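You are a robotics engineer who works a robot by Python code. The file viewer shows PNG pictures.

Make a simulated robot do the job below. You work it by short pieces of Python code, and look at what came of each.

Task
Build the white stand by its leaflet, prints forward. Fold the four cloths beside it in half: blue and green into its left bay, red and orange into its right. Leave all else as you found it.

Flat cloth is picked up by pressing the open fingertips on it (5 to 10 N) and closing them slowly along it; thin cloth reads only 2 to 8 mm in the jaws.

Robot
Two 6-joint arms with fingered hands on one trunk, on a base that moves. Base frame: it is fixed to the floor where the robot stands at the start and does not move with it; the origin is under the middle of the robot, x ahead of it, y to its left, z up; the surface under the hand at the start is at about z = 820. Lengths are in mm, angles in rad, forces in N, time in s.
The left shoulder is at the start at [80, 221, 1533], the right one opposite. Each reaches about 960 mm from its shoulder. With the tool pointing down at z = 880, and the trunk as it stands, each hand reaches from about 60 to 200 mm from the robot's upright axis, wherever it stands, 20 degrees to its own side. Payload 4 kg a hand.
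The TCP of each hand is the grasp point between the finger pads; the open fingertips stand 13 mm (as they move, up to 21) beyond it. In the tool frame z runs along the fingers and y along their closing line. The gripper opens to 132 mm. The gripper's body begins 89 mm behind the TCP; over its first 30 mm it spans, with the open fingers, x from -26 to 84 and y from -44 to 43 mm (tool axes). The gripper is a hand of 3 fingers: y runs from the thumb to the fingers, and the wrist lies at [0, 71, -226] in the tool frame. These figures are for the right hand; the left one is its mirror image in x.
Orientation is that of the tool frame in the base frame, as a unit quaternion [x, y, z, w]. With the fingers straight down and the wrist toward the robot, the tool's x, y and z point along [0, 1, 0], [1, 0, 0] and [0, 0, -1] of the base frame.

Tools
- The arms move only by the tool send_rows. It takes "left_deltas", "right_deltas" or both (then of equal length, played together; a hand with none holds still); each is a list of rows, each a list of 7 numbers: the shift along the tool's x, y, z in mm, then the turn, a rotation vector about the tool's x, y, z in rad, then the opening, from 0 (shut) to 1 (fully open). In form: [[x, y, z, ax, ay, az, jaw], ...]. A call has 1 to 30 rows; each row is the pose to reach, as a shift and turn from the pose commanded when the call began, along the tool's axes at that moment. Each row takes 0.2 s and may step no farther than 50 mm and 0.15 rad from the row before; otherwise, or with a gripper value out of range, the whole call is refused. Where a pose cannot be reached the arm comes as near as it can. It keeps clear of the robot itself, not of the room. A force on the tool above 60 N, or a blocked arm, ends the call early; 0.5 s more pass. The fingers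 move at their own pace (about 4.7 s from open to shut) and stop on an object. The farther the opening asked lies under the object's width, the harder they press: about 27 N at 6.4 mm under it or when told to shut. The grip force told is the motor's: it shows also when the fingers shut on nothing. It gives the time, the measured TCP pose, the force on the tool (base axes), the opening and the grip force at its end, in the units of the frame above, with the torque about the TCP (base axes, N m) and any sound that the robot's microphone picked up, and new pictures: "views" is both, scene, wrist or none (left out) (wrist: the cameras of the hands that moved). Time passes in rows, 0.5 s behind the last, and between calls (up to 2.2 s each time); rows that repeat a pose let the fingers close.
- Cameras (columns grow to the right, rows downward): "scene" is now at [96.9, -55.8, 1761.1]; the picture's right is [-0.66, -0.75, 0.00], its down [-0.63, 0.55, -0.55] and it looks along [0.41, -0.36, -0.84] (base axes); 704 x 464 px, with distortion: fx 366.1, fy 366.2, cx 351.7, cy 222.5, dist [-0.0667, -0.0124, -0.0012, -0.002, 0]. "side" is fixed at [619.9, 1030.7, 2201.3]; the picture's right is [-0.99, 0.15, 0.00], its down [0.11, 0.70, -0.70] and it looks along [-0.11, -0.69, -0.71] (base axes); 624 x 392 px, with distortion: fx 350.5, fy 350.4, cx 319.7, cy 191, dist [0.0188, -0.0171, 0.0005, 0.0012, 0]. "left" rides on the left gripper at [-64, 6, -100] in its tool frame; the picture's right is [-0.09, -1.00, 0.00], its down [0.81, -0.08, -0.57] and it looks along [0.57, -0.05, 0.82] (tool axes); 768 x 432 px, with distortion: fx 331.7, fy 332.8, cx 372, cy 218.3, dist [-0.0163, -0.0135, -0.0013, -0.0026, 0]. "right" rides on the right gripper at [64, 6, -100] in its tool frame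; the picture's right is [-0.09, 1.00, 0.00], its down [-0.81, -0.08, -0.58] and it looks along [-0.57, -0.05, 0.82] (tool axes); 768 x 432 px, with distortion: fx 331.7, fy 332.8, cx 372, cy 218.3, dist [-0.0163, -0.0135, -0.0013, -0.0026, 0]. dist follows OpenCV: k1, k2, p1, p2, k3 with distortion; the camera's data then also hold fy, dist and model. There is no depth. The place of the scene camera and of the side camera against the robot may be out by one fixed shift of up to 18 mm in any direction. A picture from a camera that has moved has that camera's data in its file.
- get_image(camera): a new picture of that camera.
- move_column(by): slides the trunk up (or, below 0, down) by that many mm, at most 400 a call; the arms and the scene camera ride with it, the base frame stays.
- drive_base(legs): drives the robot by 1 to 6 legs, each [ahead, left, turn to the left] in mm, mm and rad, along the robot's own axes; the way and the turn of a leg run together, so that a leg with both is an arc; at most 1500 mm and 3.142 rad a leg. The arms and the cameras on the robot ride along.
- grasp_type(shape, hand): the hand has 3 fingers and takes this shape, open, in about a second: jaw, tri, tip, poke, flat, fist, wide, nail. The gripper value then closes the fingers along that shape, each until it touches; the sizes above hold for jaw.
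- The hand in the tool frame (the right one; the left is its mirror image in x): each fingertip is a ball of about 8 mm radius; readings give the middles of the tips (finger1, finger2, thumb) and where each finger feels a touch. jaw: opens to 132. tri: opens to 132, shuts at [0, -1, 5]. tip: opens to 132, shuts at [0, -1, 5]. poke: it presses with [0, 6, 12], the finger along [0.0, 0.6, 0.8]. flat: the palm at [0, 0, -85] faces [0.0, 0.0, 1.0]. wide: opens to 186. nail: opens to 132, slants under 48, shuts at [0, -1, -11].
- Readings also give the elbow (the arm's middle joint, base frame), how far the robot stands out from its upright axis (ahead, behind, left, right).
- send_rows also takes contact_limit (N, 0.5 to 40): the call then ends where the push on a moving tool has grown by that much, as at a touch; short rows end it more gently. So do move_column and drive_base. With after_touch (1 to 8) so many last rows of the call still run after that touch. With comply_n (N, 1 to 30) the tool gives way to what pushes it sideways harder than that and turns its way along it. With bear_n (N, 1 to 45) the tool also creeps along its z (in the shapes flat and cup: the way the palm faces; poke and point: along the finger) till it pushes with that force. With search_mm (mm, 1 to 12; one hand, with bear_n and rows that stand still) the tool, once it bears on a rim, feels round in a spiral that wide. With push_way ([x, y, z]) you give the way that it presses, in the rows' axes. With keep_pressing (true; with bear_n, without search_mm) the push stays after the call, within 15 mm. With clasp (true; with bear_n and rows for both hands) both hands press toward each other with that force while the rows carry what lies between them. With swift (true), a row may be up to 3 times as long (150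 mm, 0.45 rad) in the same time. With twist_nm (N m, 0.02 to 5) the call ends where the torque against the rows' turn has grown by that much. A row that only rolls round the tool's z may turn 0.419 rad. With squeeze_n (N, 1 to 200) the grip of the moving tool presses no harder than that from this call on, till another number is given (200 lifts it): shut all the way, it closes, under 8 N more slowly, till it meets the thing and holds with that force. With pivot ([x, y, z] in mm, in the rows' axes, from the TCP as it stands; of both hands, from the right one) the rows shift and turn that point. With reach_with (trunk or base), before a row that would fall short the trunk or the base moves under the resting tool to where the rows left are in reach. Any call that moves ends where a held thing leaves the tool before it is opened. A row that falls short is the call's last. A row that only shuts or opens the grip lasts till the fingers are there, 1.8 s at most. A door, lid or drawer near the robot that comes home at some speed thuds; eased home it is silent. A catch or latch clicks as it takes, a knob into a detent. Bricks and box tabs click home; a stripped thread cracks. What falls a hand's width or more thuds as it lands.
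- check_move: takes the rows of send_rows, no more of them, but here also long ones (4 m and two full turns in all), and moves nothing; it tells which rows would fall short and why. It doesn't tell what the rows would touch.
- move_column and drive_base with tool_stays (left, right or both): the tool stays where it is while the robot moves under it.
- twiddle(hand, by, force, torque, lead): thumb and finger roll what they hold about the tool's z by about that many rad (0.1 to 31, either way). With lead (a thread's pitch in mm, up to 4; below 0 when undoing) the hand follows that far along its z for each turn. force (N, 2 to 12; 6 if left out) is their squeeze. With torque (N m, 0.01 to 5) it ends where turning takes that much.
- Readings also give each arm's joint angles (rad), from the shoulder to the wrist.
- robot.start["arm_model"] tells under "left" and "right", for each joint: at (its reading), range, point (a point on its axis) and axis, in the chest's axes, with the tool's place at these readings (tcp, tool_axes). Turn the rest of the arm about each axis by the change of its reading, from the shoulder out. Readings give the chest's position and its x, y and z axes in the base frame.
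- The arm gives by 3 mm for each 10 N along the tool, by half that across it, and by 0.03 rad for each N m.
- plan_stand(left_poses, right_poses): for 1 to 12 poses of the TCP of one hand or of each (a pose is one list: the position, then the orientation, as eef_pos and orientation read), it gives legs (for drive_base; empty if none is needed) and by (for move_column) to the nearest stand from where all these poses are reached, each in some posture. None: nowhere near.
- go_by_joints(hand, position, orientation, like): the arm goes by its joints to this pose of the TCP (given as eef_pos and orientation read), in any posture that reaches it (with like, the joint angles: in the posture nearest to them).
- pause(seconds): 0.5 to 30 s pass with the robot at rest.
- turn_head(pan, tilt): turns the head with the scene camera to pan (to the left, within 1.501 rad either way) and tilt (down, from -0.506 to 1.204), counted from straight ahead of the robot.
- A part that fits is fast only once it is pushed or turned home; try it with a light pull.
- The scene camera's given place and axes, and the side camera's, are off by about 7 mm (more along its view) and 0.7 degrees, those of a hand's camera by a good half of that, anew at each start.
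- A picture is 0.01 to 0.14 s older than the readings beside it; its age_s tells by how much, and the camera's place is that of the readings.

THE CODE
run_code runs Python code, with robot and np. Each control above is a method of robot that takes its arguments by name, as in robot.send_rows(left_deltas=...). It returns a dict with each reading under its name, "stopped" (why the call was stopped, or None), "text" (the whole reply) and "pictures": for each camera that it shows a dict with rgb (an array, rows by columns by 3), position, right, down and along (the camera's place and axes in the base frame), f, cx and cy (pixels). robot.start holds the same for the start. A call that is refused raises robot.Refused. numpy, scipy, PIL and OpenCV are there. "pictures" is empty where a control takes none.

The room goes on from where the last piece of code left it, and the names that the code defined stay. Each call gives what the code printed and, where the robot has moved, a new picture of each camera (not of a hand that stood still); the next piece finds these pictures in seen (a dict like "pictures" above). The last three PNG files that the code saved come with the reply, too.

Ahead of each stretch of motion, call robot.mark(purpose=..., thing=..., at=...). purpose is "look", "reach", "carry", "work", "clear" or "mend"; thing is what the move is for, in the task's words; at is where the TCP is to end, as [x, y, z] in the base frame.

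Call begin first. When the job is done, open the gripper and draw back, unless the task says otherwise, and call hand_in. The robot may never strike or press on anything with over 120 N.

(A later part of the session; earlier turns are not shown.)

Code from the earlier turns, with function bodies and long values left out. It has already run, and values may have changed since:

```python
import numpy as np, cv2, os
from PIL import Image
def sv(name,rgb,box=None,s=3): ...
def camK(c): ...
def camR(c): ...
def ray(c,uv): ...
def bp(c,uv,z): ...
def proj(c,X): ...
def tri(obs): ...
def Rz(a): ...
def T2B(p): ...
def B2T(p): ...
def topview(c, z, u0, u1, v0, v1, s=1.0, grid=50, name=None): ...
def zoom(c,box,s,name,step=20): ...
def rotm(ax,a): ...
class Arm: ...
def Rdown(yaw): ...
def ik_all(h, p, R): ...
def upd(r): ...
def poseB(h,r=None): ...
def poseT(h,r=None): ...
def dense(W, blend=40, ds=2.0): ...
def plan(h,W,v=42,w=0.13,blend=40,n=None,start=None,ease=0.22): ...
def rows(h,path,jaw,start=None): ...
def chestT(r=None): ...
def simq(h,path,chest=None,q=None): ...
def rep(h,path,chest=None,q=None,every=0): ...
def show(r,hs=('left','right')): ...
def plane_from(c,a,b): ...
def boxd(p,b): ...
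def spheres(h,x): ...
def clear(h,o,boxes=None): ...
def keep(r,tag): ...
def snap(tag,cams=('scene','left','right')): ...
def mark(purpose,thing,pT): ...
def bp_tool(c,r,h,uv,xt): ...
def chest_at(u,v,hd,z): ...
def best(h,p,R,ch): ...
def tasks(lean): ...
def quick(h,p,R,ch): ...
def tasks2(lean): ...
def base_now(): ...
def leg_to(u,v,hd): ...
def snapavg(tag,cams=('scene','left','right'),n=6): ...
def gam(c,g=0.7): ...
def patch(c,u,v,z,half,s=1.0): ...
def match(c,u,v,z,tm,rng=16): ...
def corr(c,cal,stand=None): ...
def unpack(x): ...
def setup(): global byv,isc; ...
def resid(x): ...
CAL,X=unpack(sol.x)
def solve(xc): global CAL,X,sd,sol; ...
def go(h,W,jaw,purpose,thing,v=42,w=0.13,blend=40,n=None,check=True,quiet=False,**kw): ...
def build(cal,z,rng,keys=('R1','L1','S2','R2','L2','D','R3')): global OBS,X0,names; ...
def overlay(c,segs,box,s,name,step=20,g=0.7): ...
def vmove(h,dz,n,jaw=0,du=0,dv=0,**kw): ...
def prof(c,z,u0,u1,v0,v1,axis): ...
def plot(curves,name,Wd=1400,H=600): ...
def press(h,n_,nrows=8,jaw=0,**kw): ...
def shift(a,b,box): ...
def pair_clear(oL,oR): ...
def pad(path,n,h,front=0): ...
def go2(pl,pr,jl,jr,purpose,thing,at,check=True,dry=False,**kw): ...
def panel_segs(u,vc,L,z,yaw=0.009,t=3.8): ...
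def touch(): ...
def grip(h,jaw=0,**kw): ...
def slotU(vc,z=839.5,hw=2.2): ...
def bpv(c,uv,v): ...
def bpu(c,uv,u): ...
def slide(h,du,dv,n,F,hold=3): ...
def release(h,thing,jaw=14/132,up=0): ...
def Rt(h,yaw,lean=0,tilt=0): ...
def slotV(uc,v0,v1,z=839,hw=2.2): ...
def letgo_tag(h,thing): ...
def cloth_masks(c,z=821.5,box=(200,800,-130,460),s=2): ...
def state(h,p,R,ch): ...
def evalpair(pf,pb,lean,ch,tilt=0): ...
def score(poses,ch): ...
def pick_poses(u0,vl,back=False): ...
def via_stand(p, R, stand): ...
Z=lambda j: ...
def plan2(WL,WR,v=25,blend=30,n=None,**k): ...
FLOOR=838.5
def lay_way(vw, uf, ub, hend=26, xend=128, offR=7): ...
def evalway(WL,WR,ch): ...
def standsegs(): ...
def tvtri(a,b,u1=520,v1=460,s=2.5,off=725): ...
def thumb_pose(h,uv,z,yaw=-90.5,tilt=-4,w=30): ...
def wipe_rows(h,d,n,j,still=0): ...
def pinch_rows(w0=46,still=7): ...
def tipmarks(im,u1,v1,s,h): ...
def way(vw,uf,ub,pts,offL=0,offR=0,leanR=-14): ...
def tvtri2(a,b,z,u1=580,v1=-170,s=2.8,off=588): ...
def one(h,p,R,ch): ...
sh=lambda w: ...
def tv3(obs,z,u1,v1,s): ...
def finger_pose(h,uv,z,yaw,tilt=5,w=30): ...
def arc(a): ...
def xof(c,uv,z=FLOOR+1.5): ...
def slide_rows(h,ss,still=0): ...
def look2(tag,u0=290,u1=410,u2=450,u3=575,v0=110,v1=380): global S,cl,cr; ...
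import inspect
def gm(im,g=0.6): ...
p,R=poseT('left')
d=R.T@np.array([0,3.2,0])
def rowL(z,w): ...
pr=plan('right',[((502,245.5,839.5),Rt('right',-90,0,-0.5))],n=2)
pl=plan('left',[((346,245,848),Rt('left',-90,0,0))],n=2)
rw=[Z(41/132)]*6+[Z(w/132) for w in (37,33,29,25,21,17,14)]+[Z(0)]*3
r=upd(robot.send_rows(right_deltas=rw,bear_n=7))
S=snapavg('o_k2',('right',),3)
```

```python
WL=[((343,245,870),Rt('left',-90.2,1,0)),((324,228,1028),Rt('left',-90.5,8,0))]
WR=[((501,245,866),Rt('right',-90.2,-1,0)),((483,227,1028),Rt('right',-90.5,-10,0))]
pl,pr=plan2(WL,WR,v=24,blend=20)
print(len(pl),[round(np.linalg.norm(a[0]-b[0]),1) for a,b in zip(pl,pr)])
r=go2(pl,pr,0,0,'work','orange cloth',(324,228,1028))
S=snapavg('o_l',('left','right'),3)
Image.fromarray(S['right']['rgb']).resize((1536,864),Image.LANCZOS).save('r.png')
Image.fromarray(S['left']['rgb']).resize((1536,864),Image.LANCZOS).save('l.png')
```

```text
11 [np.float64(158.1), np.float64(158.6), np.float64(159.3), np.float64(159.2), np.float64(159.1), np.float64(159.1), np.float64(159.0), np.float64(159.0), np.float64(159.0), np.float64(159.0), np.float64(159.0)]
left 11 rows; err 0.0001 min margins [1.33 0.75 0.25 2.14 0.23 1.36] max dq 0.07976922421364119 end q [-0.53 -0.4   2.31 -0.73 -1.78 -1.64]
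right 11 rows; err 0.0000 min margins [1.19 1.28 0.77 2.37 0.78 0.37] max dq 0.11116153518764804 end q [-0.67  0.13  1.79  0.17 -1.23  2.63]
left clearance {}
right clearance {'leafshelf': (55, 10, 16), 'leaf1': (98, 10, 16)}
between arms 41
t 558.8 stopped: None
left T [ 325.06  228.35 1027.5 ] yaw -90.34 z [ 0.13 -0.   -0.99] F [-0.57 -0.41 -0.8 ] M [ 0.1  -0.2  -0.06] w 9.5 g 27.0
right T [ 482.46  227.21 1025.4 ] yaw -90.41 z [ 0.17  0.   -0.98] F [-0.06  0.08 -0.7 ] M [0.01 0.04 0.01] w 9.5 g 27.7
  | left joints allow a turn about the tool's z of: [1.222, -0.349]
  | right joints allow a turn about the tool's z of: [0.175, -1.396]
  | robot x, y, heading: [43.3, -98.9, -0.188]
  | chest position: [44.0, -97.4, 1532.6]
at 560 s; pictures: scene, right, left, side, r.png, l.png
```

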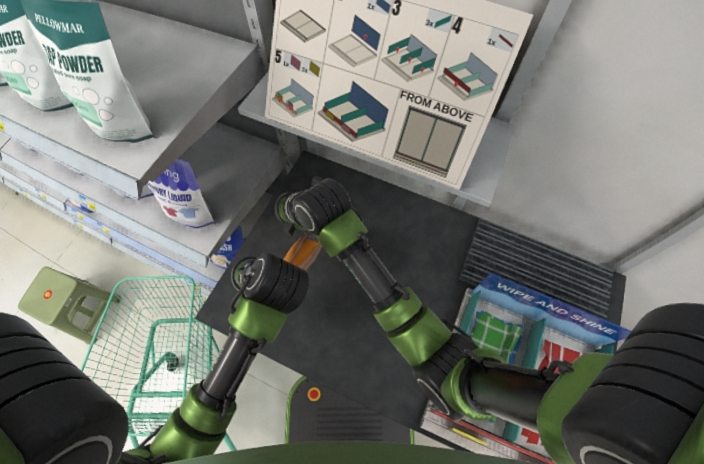

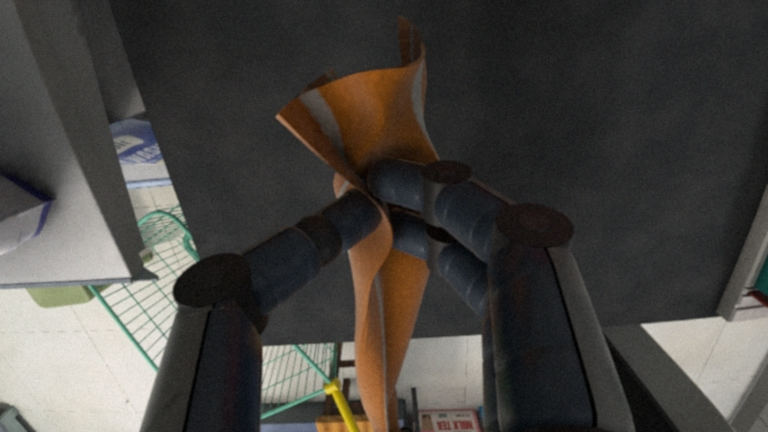

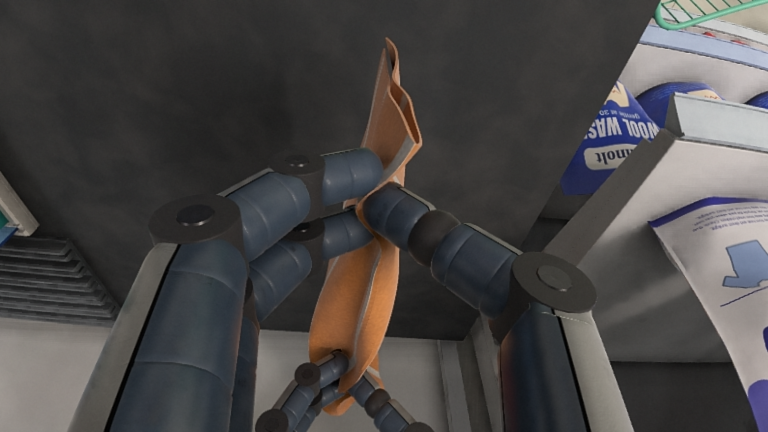

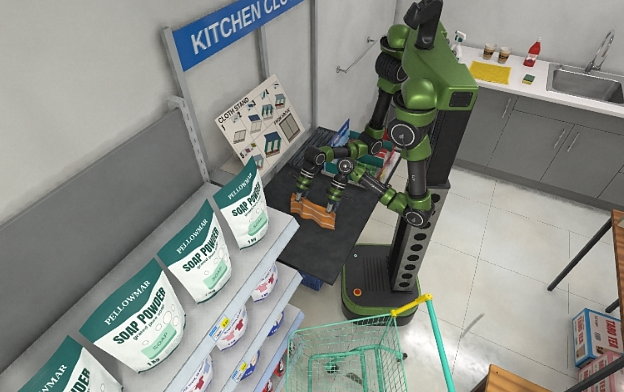

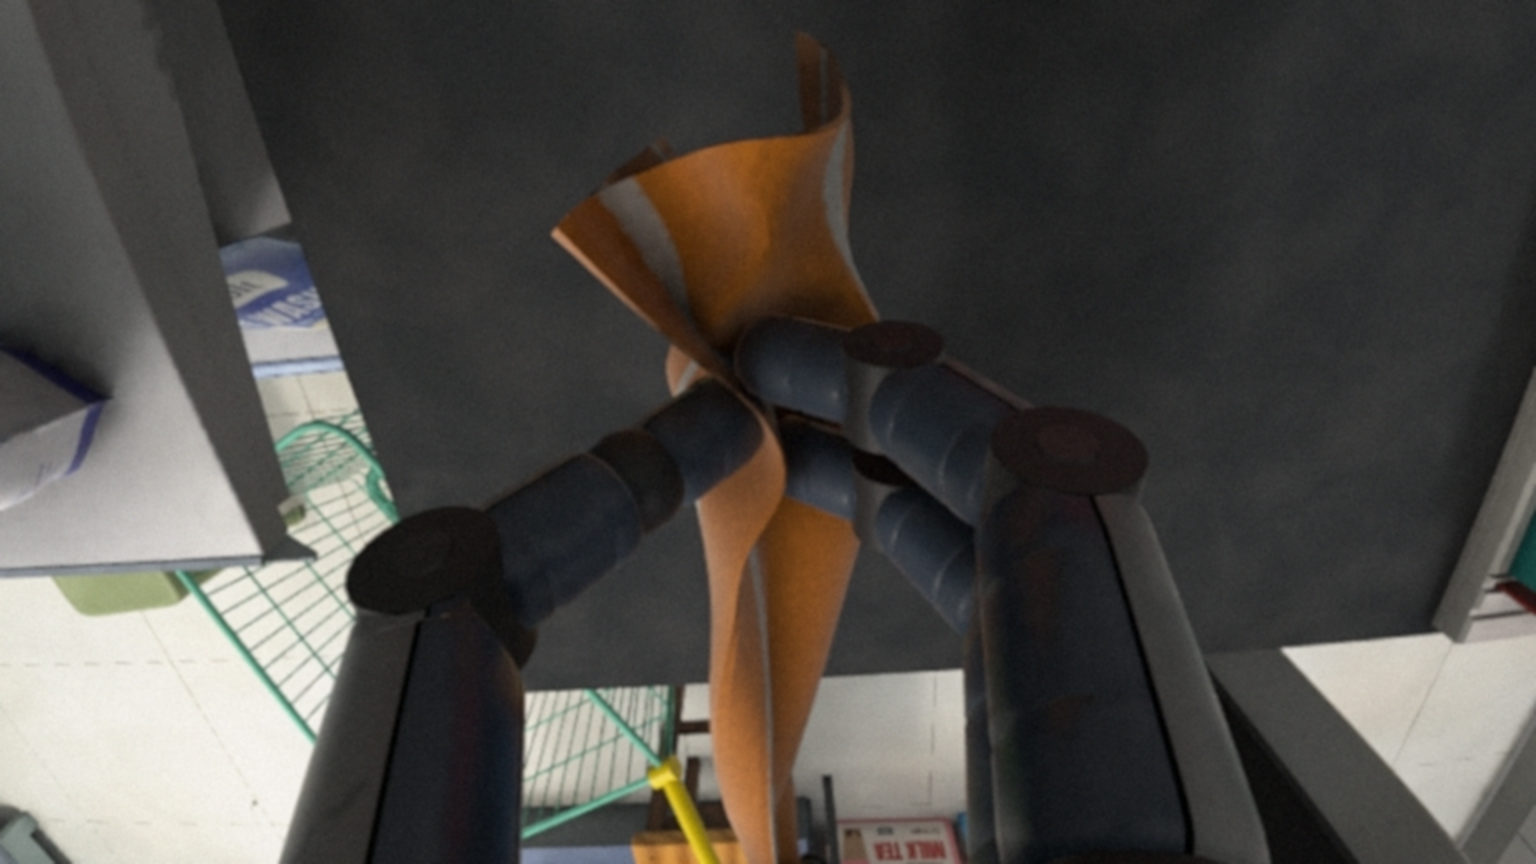

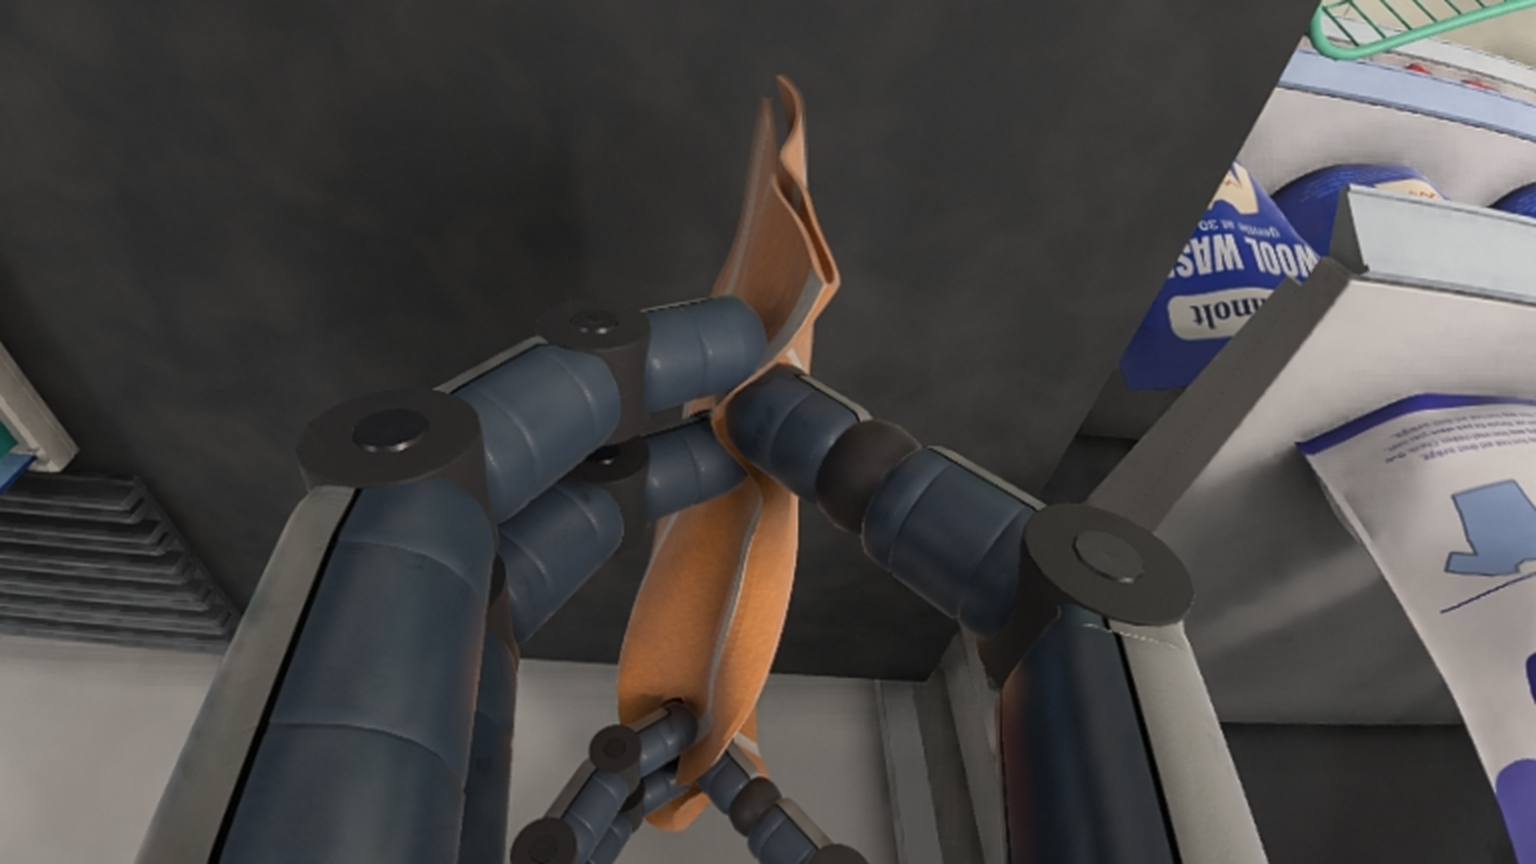

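```python
S=snapavg('o_m',('left','right','scene','side'),8)
def gm(im,g=0.7): 
    x=np.asarray(im).astype(np.float32)/255;return Image.fromarray((255*x**g).astype(np.uint8))
gm(Image.fromarray(S['side']['rgb']).crop((280,180,350,240)).resize((1120,960),Image.LANCZOS)).save('sd.png')
gm(Image.fromarray(S['right']['rgb']).crop((250,0,470,260)).resize((880,1040),Image.LANCZOS)).save('r.png')
gm(Image.fromarray(S['left']['rgb']).crop((280,200,440,432)).resize((800,1160),Image.LANCZOS)).save('l.png')
```

```text
at 564 s; pictures: sd.png, r.png, l.png
```

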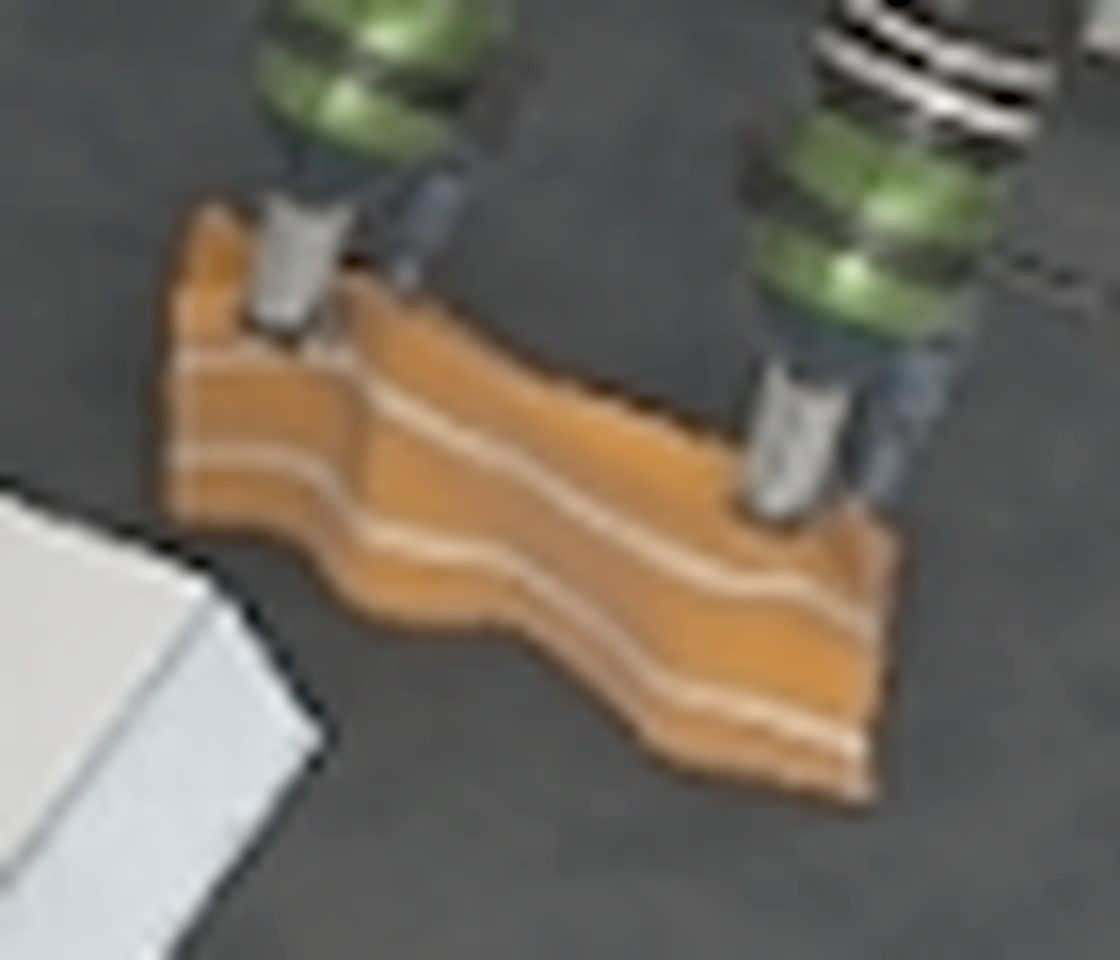

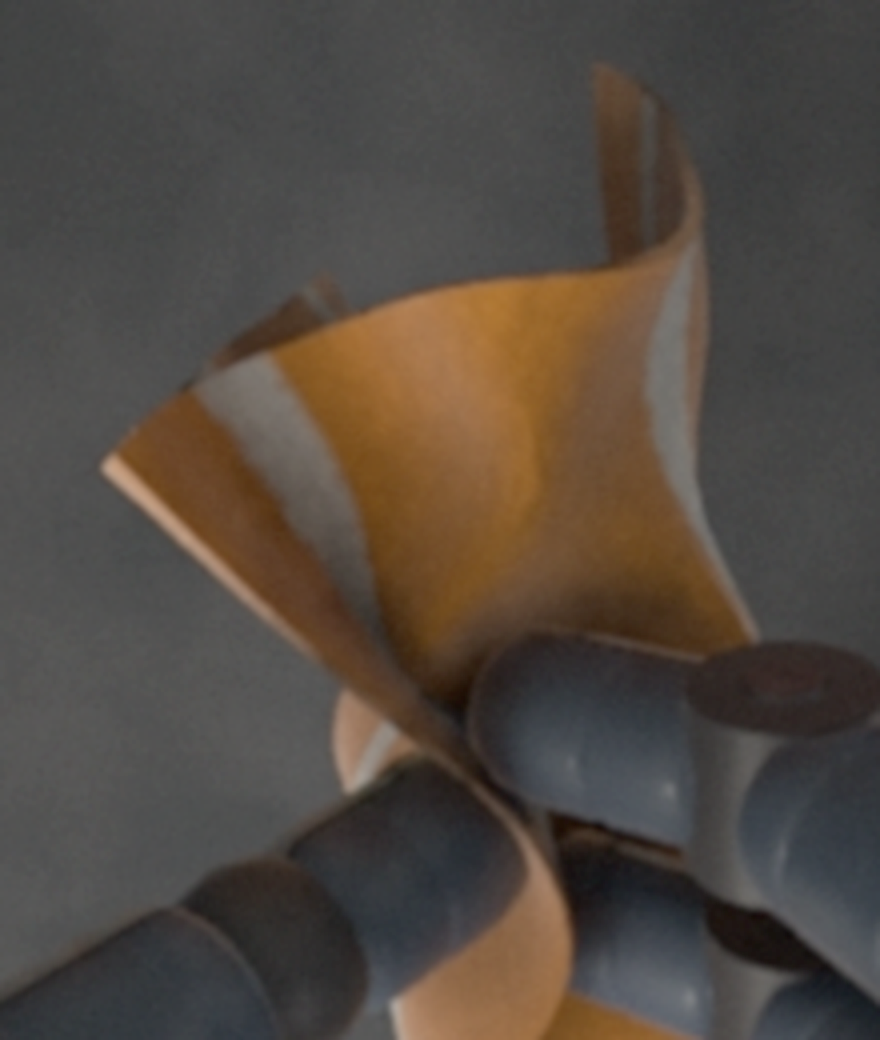

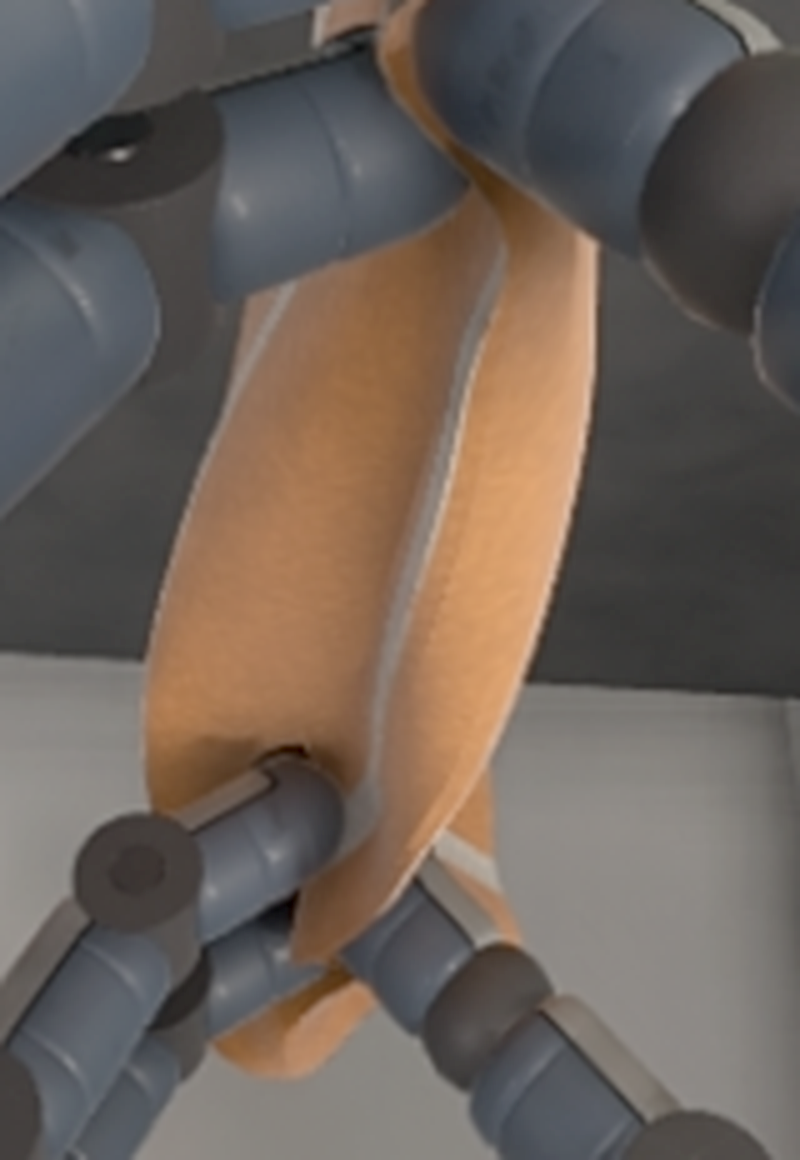

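```python
def way2(ptsL,ptsR,uf=322,ub=481,dmax=159):
    WL,_=way(-365,uf,ub,ptsL);_,WR=way(-365,uf,ub,ptsR)
    out=[]
    for (a,Ra),(b,Rb) in zip(WL,WR):
        a=np.array(a,float);b=np.array(b,float);d=b-a
        b[0]=a[0]+np.sqrt(dmax**2-d[1]**2-d[2]**2);out.append((b,Rb))
    return [(np.array(a,float),R) for a,R in WL],out
pL=[(-20,185,-3),(35,116,-14),(66,80,-18),(106,36,-24),(90,72,-18),(58,86,-14),(80,68,-18),(114,36,-22)]
pR=[(-20,187,-3),(45,126,-16),(84,84,-22),(126,36,-28),(92,90,-18),(30,100,-12),(62,76,-18),(96,38,-22)]
WL,WR=way2(pL,pR)
for v in (-628,-645,-660,-680):
    ch=chest_at(72,v,25,1532.6) if len(inspect.signature(chest_at).parameters)>=4 else chest_at(72,v,25)
    print(v,evalway(WL[1:],WR[1:],ch).round(2),evalway(WL[:1],WR[:1],ch).round(2))
print(base_now(),leg_to(72,-640,25))
```

```text
-628 [  0.43   0.35  25.36  18.07 104.69] [  0.28   0.38  33.43  85.99 101.61]
-645 [ 0.44  0.32 26.89 18.07 99.68] [ 0.28  0.37 33.43 85.99 95.91]
-660 [ 0.44  0.31 28.18 18.07 95.23] [ 0.28  0.36 33.43 85.99 89.3 ]
-680 [ 0.45  0.28 29.82 18.07 85.97] [ 0.29  0.34 33.43 85.99 80.76]
(np.float64(93.1450133298857), np.float64(-54.59035163630488), 0.44) [-267.52497812892585, -521.1356241270115, -0.003667687001417619]
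at 564 s; pictures: none, as the robot has not moved
```

```python
mark('carry','orange cloth',(304,-347,1027))
r=upd(robot.drive_base(legs=[leg_to(72,-630,25)]));show(r);print(base_now())
S=snapavg('o_n',('left','right'),3)
```

```text
t 567.5 stopped: None
left T [ 304.27 -352.36 1027.5 ] yaw -90.46 z [ 0.13 -0.   -0.99] F [-0.82 -0.23 -0.6 ] M [ 0.04 -0.21 -0.04] w 7.8 g 27.2
right T [ 461.73 -354.08 1025.1 ] yaw -90.62 z [ 0.17  0.   -0.98] F [-0.69  0.61 -0.6 ] M [-0.1  -0.02 -0.04] w 8.9 g 27.1
  | robot x, y, heading: [-315.5, -556.3, -0.193]
  | chest position: [-314.6, -553.9, 1532.6]
(np.float64(71.53764345291385), np.float64(-635.5252202463752), 0.435)
at 569 s; pictures: scene, right, left, side
```

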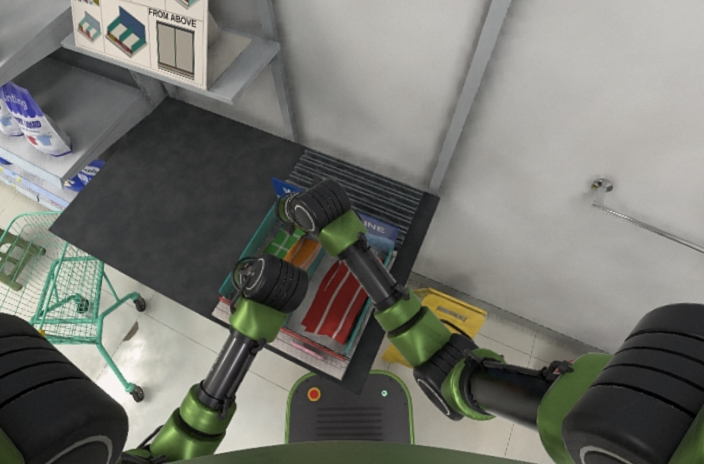

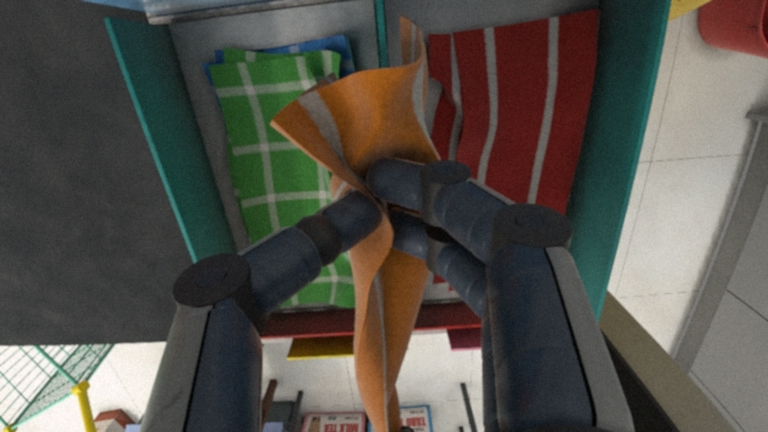

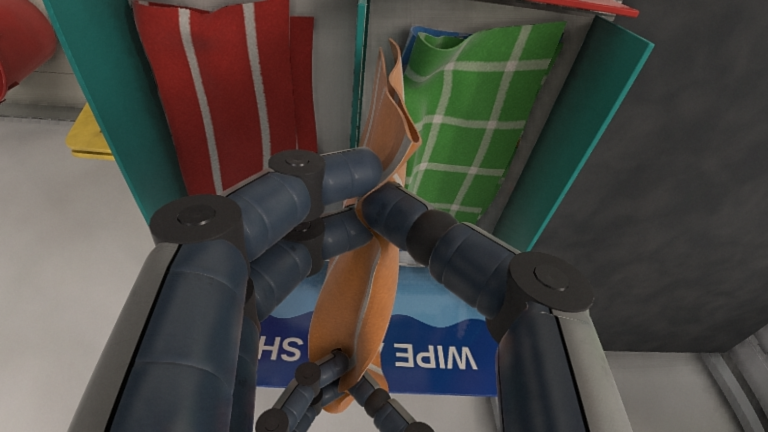

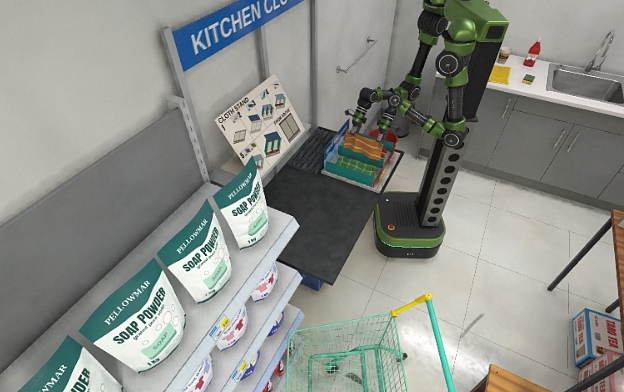

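```python
S=snapavg('o_o',('left','right','scene','side'),8)
C={k:corr(S[k],CAL) if k in CAL else S[k] for k in S}
def g2(c,g=0.7):
    c=dict(c);c['rgb']=(255*(c['rgb']/255.)**g).astype(np.uint8);return c
zoom(g2(C['right']),(250,0,470,240),4.5,'r.png',20);zoom(g2(C['side']),(335,115,405,185),14,'sd.png',10);zoom(g2(C['scene']),(250,190,360,310),9,'sc.png',10)
for z in (895,905,915,930): print(z,xof(C['right'],(402,16),z),xof(C['right'],(331,70),z),xof(C['left'],(390,38),z),xof(C['left'],(383,48),z))
print(xof(C['right'],(381,20),910),xof(C['left'],(361,40),910))
```

```text
895 (535, 10) (509, -39) (285, -20) (291, -17)
905 (534, 10) (509, -38) (282, -20) (288, -16)
915 (533, 9) (509, -36) (280, -19) (285, -16)
930 (531, 8) (509, -34) (276, -18) (281, -15)
(533, -3) (284, -3)
at 571 s; pictures: r.png, sd.png, sc.png
```

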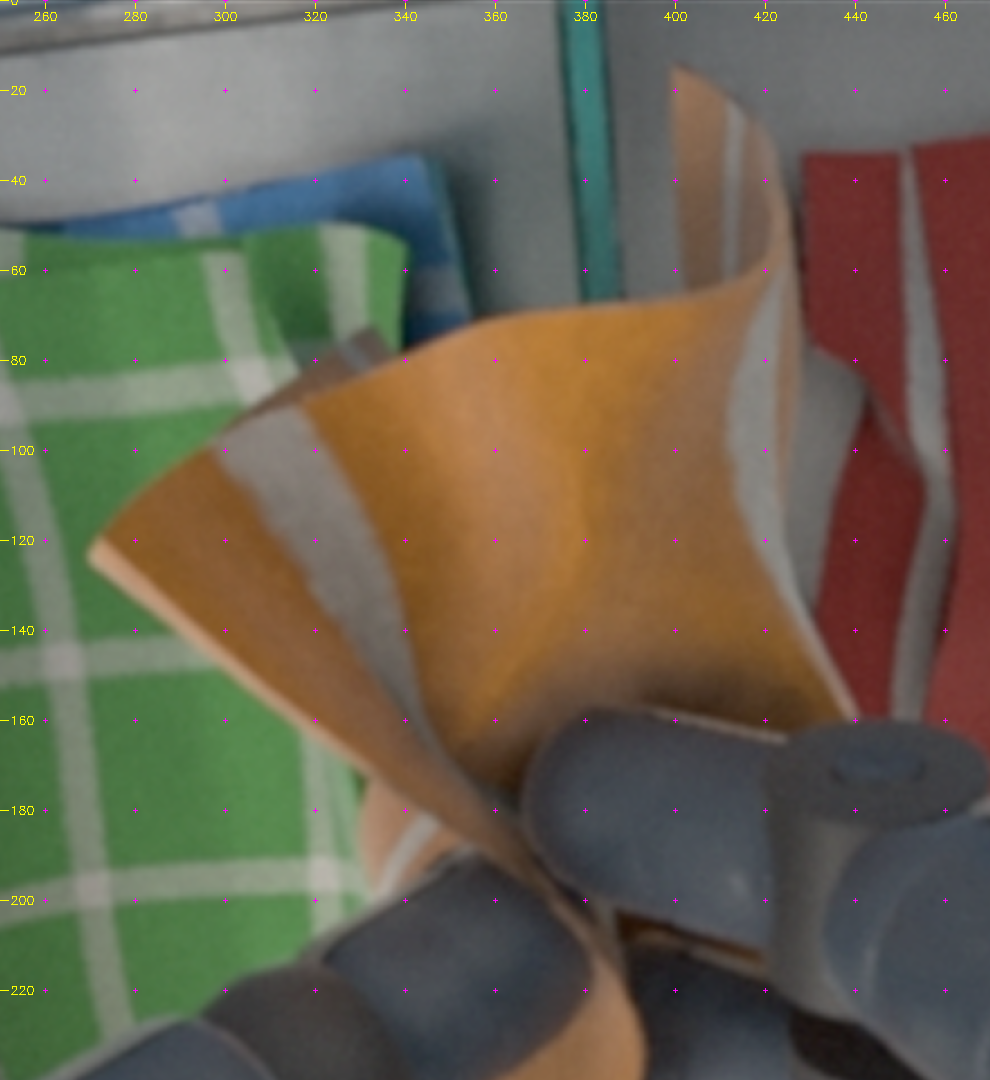

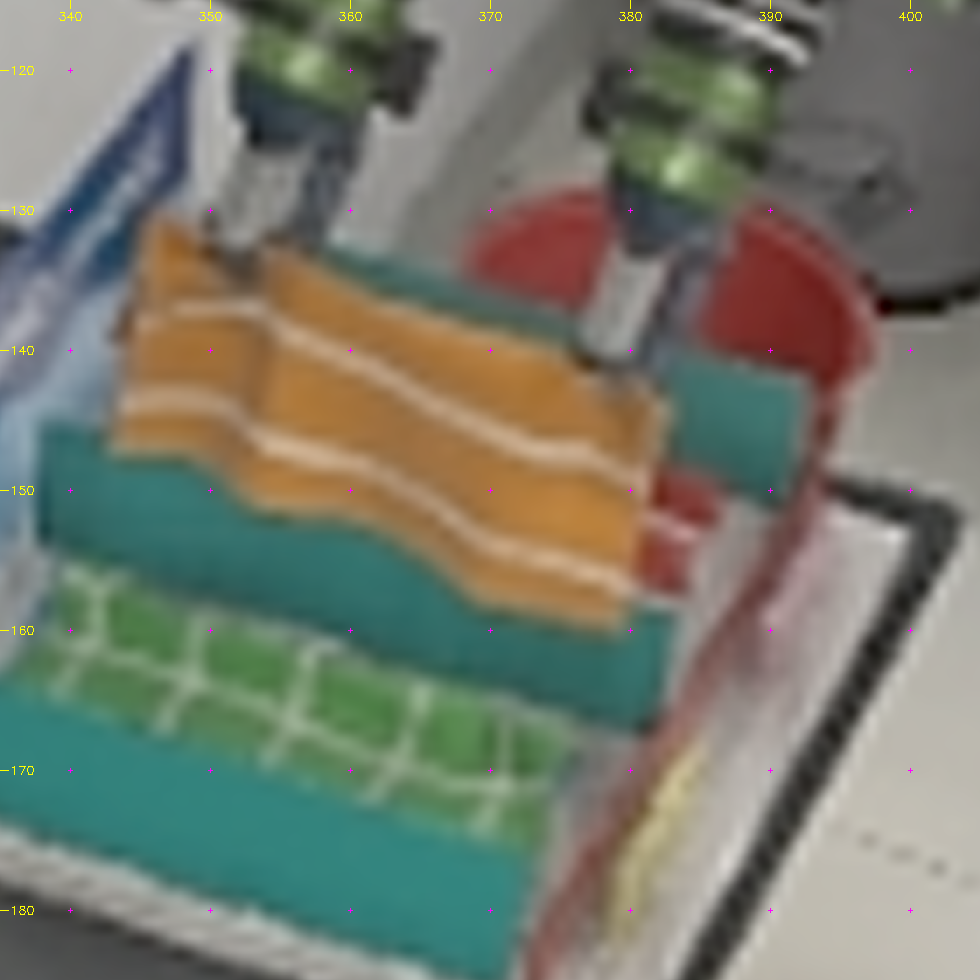

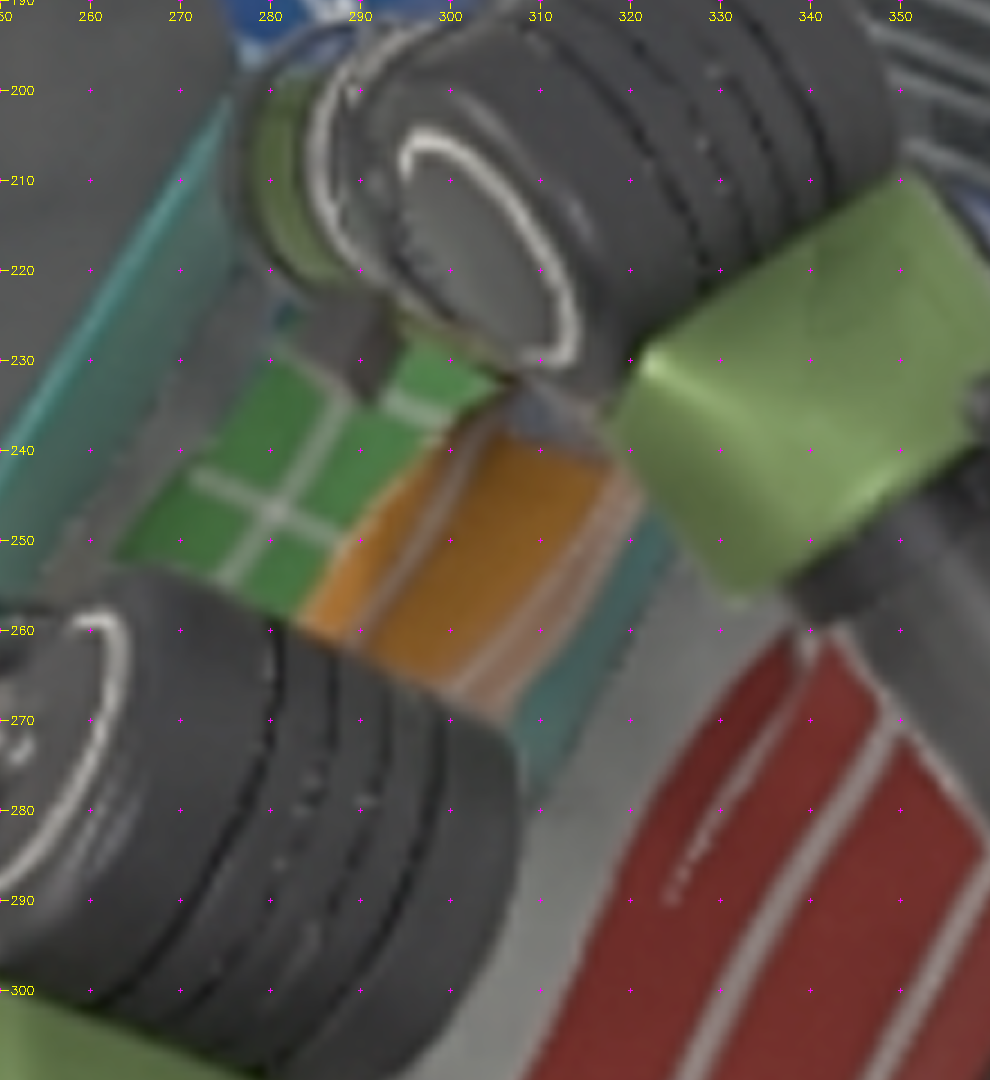

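```python
pL=[(-8,158,-5),(35,116,-14),(64,82,-18)]
pR=[(-9,156,-5),(30,120,-13),(54,92,-17)]
WL,WR=way2(pL,pR,uf=314,ub=473,dmax=158.5)
pl,pr=plan2(WL,WR,v=16,blend=20)
print(len(pl),[round(float(np.linalg.norm(a[0]-b[0])),1) for a,b in zip(pl,pr)])
r=go2(pl,pr,0,0,'carry','orange cloth',WL[-1][0],contact_limit=None) if False else go2(pl,pr,0,0,'carry','orange cloth',WL[-1][0])
S=snapavg('o_p',('left','right'),3)
Image.fromarray(g2(S['right'])['rgb']).resize((1536,864),Image.LANCZOS).save('r.png')
Image.fromarray(g2(S['left'])['rgb']).resize((1536,864),Image.LANCZOS).save('l.png')
```

```text
11 [157.4, 157.1, 156.9, 158.4, 158.6, 158.7, 158.7, 158.6, 158.6, 158.5, 158.5]
left 11 rows; err 0.0001 min margins [1.32 0.73 0.27 2.15 0.23 1.36] max dq 0.06421236799912133 end q [-0.55 -0.42  2.04 -0.4  -1.49 -1.43]
right 11 rows; err 0.0001 min margins [1.17 1.26 0.78 2.7  0.79 0.34] max dq 0.04391287203860045 end q [-0.69  0.1   1.57 -0.04 -1.21  2.66]
left clearance {}
right clearance {'header': (48, 10, 16)}
between arms 32
t 573.6 stopped: None
left T [ 314.29 -427.76  920.5 ] yaw -93.73 z [ 0.16 -0.31 -0.94] F [ 0.22  0.04 -0.1 ] M [ 0.06 -0.09 -0.03] w 7.8 g 27.2
right T [ 472.11 -418.59  930.4 ] yaw -94.53 z [ 0.23 -0.29 -0.93] F [-1.01  0.88 -0.7 ] M [-0.14 -0.06 -0.02] w 8.9 g 27.3
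  | left joints allow a turn about the tool's z of: [1.222, -0.873]
  | right joints allow a turn about the tool's z of: [0.175, -1.571]
  | robot x, y, heading: [-315.5, -556.3, -0.193]
  | chest position: [-313.9, -553.1, 1532.6]
at 575 s; pictures: scene, right, left, side, r.png, l.png
```

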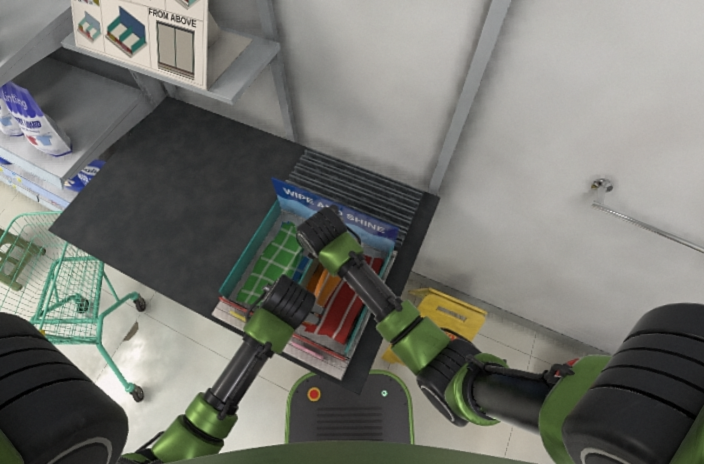

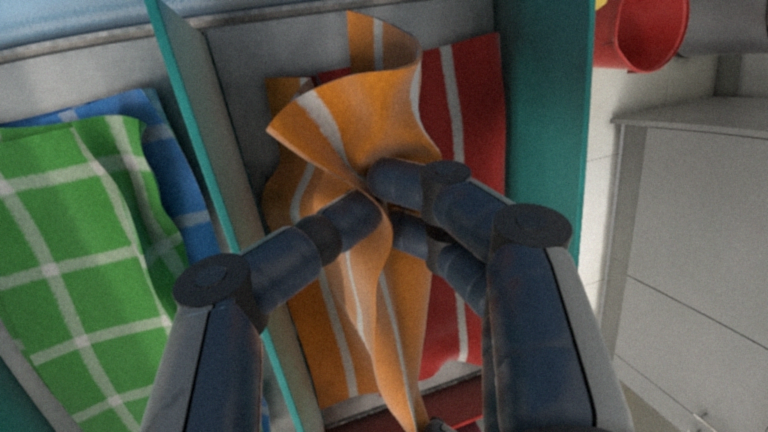

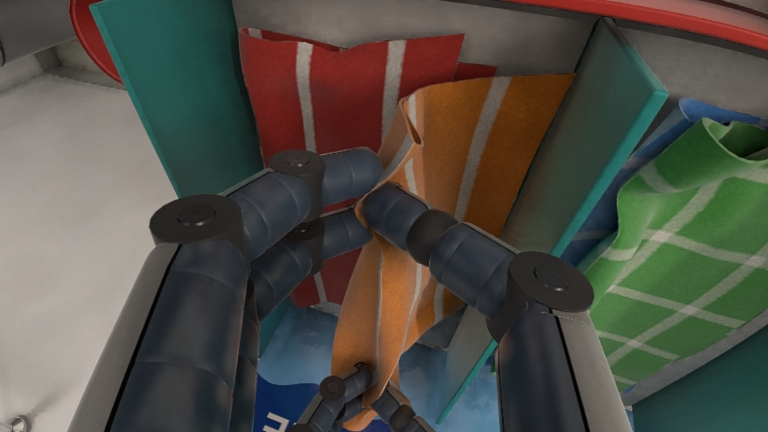

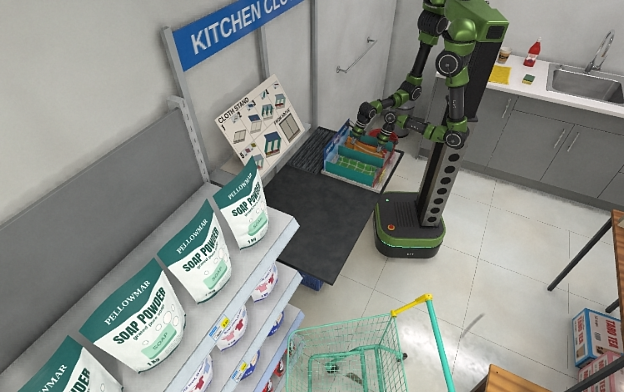

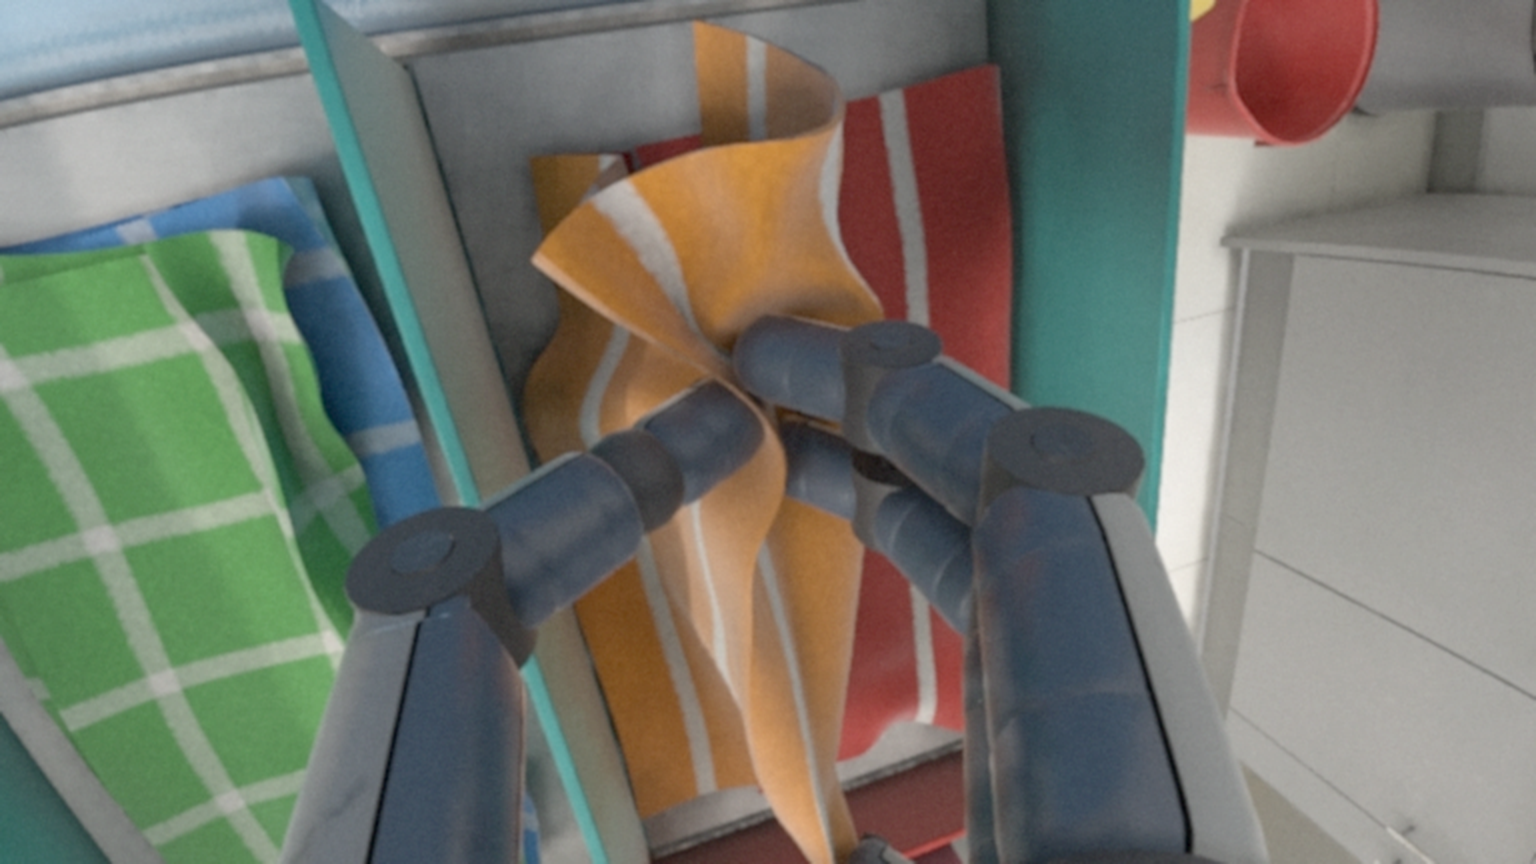

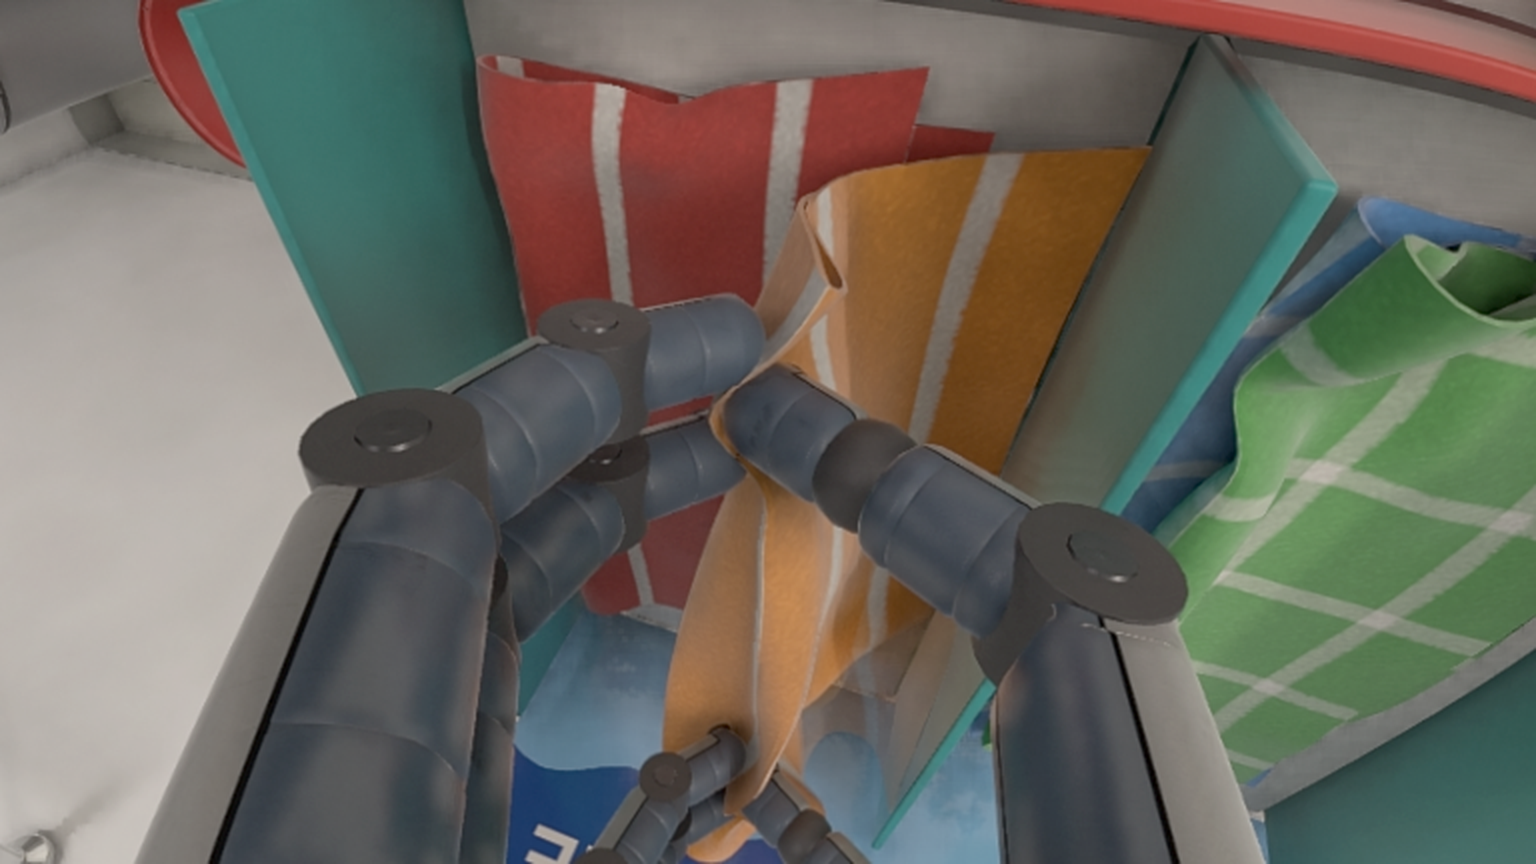

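```python
S=snapavg('o_q',('left','right'),6)
C={k:corr(S[k],CAL) for k in S}
for z in (2,10,20):
    print(z,'long',xof(C['right'],(347.5,11),FLOOR+z),'long stripe',xof(C['right'],(377,18),FLOOR+z),'short',xof(C['right'],(265.5,78.5),FLOOR+z),'front',xof(C['left'],(574,74),FLOOR+z),xof(C['right'],(321,408),FLOOR+z),'red',xof(C['right'],(499,32),FLOOR+z))
def bayview(c,name,z=FLOOR+5,s=3.2):
    return topview(g2(c),z,255,575,-560,-340,s,20,name)
a=bayview(C['right'],None);b=bayview(C['left'],None);Image.fromarray(np.hstack([b,a])).save('tv.png')
```

```text
2 long (554, 76) long stripe (548, 92) short (527, 25) front (288, 1) (285, 2) red (532, 169)
10 long (552, 74) long stripe (547, 89) short (527, 25) front (285, 3) (294, 3) red (531, 164)
20 long (550, 72) long stripe (545, 86) short (526, 25) front (282, 6) (305, 4) red (530, 157)
at 575 s; pictures: tv.png
```

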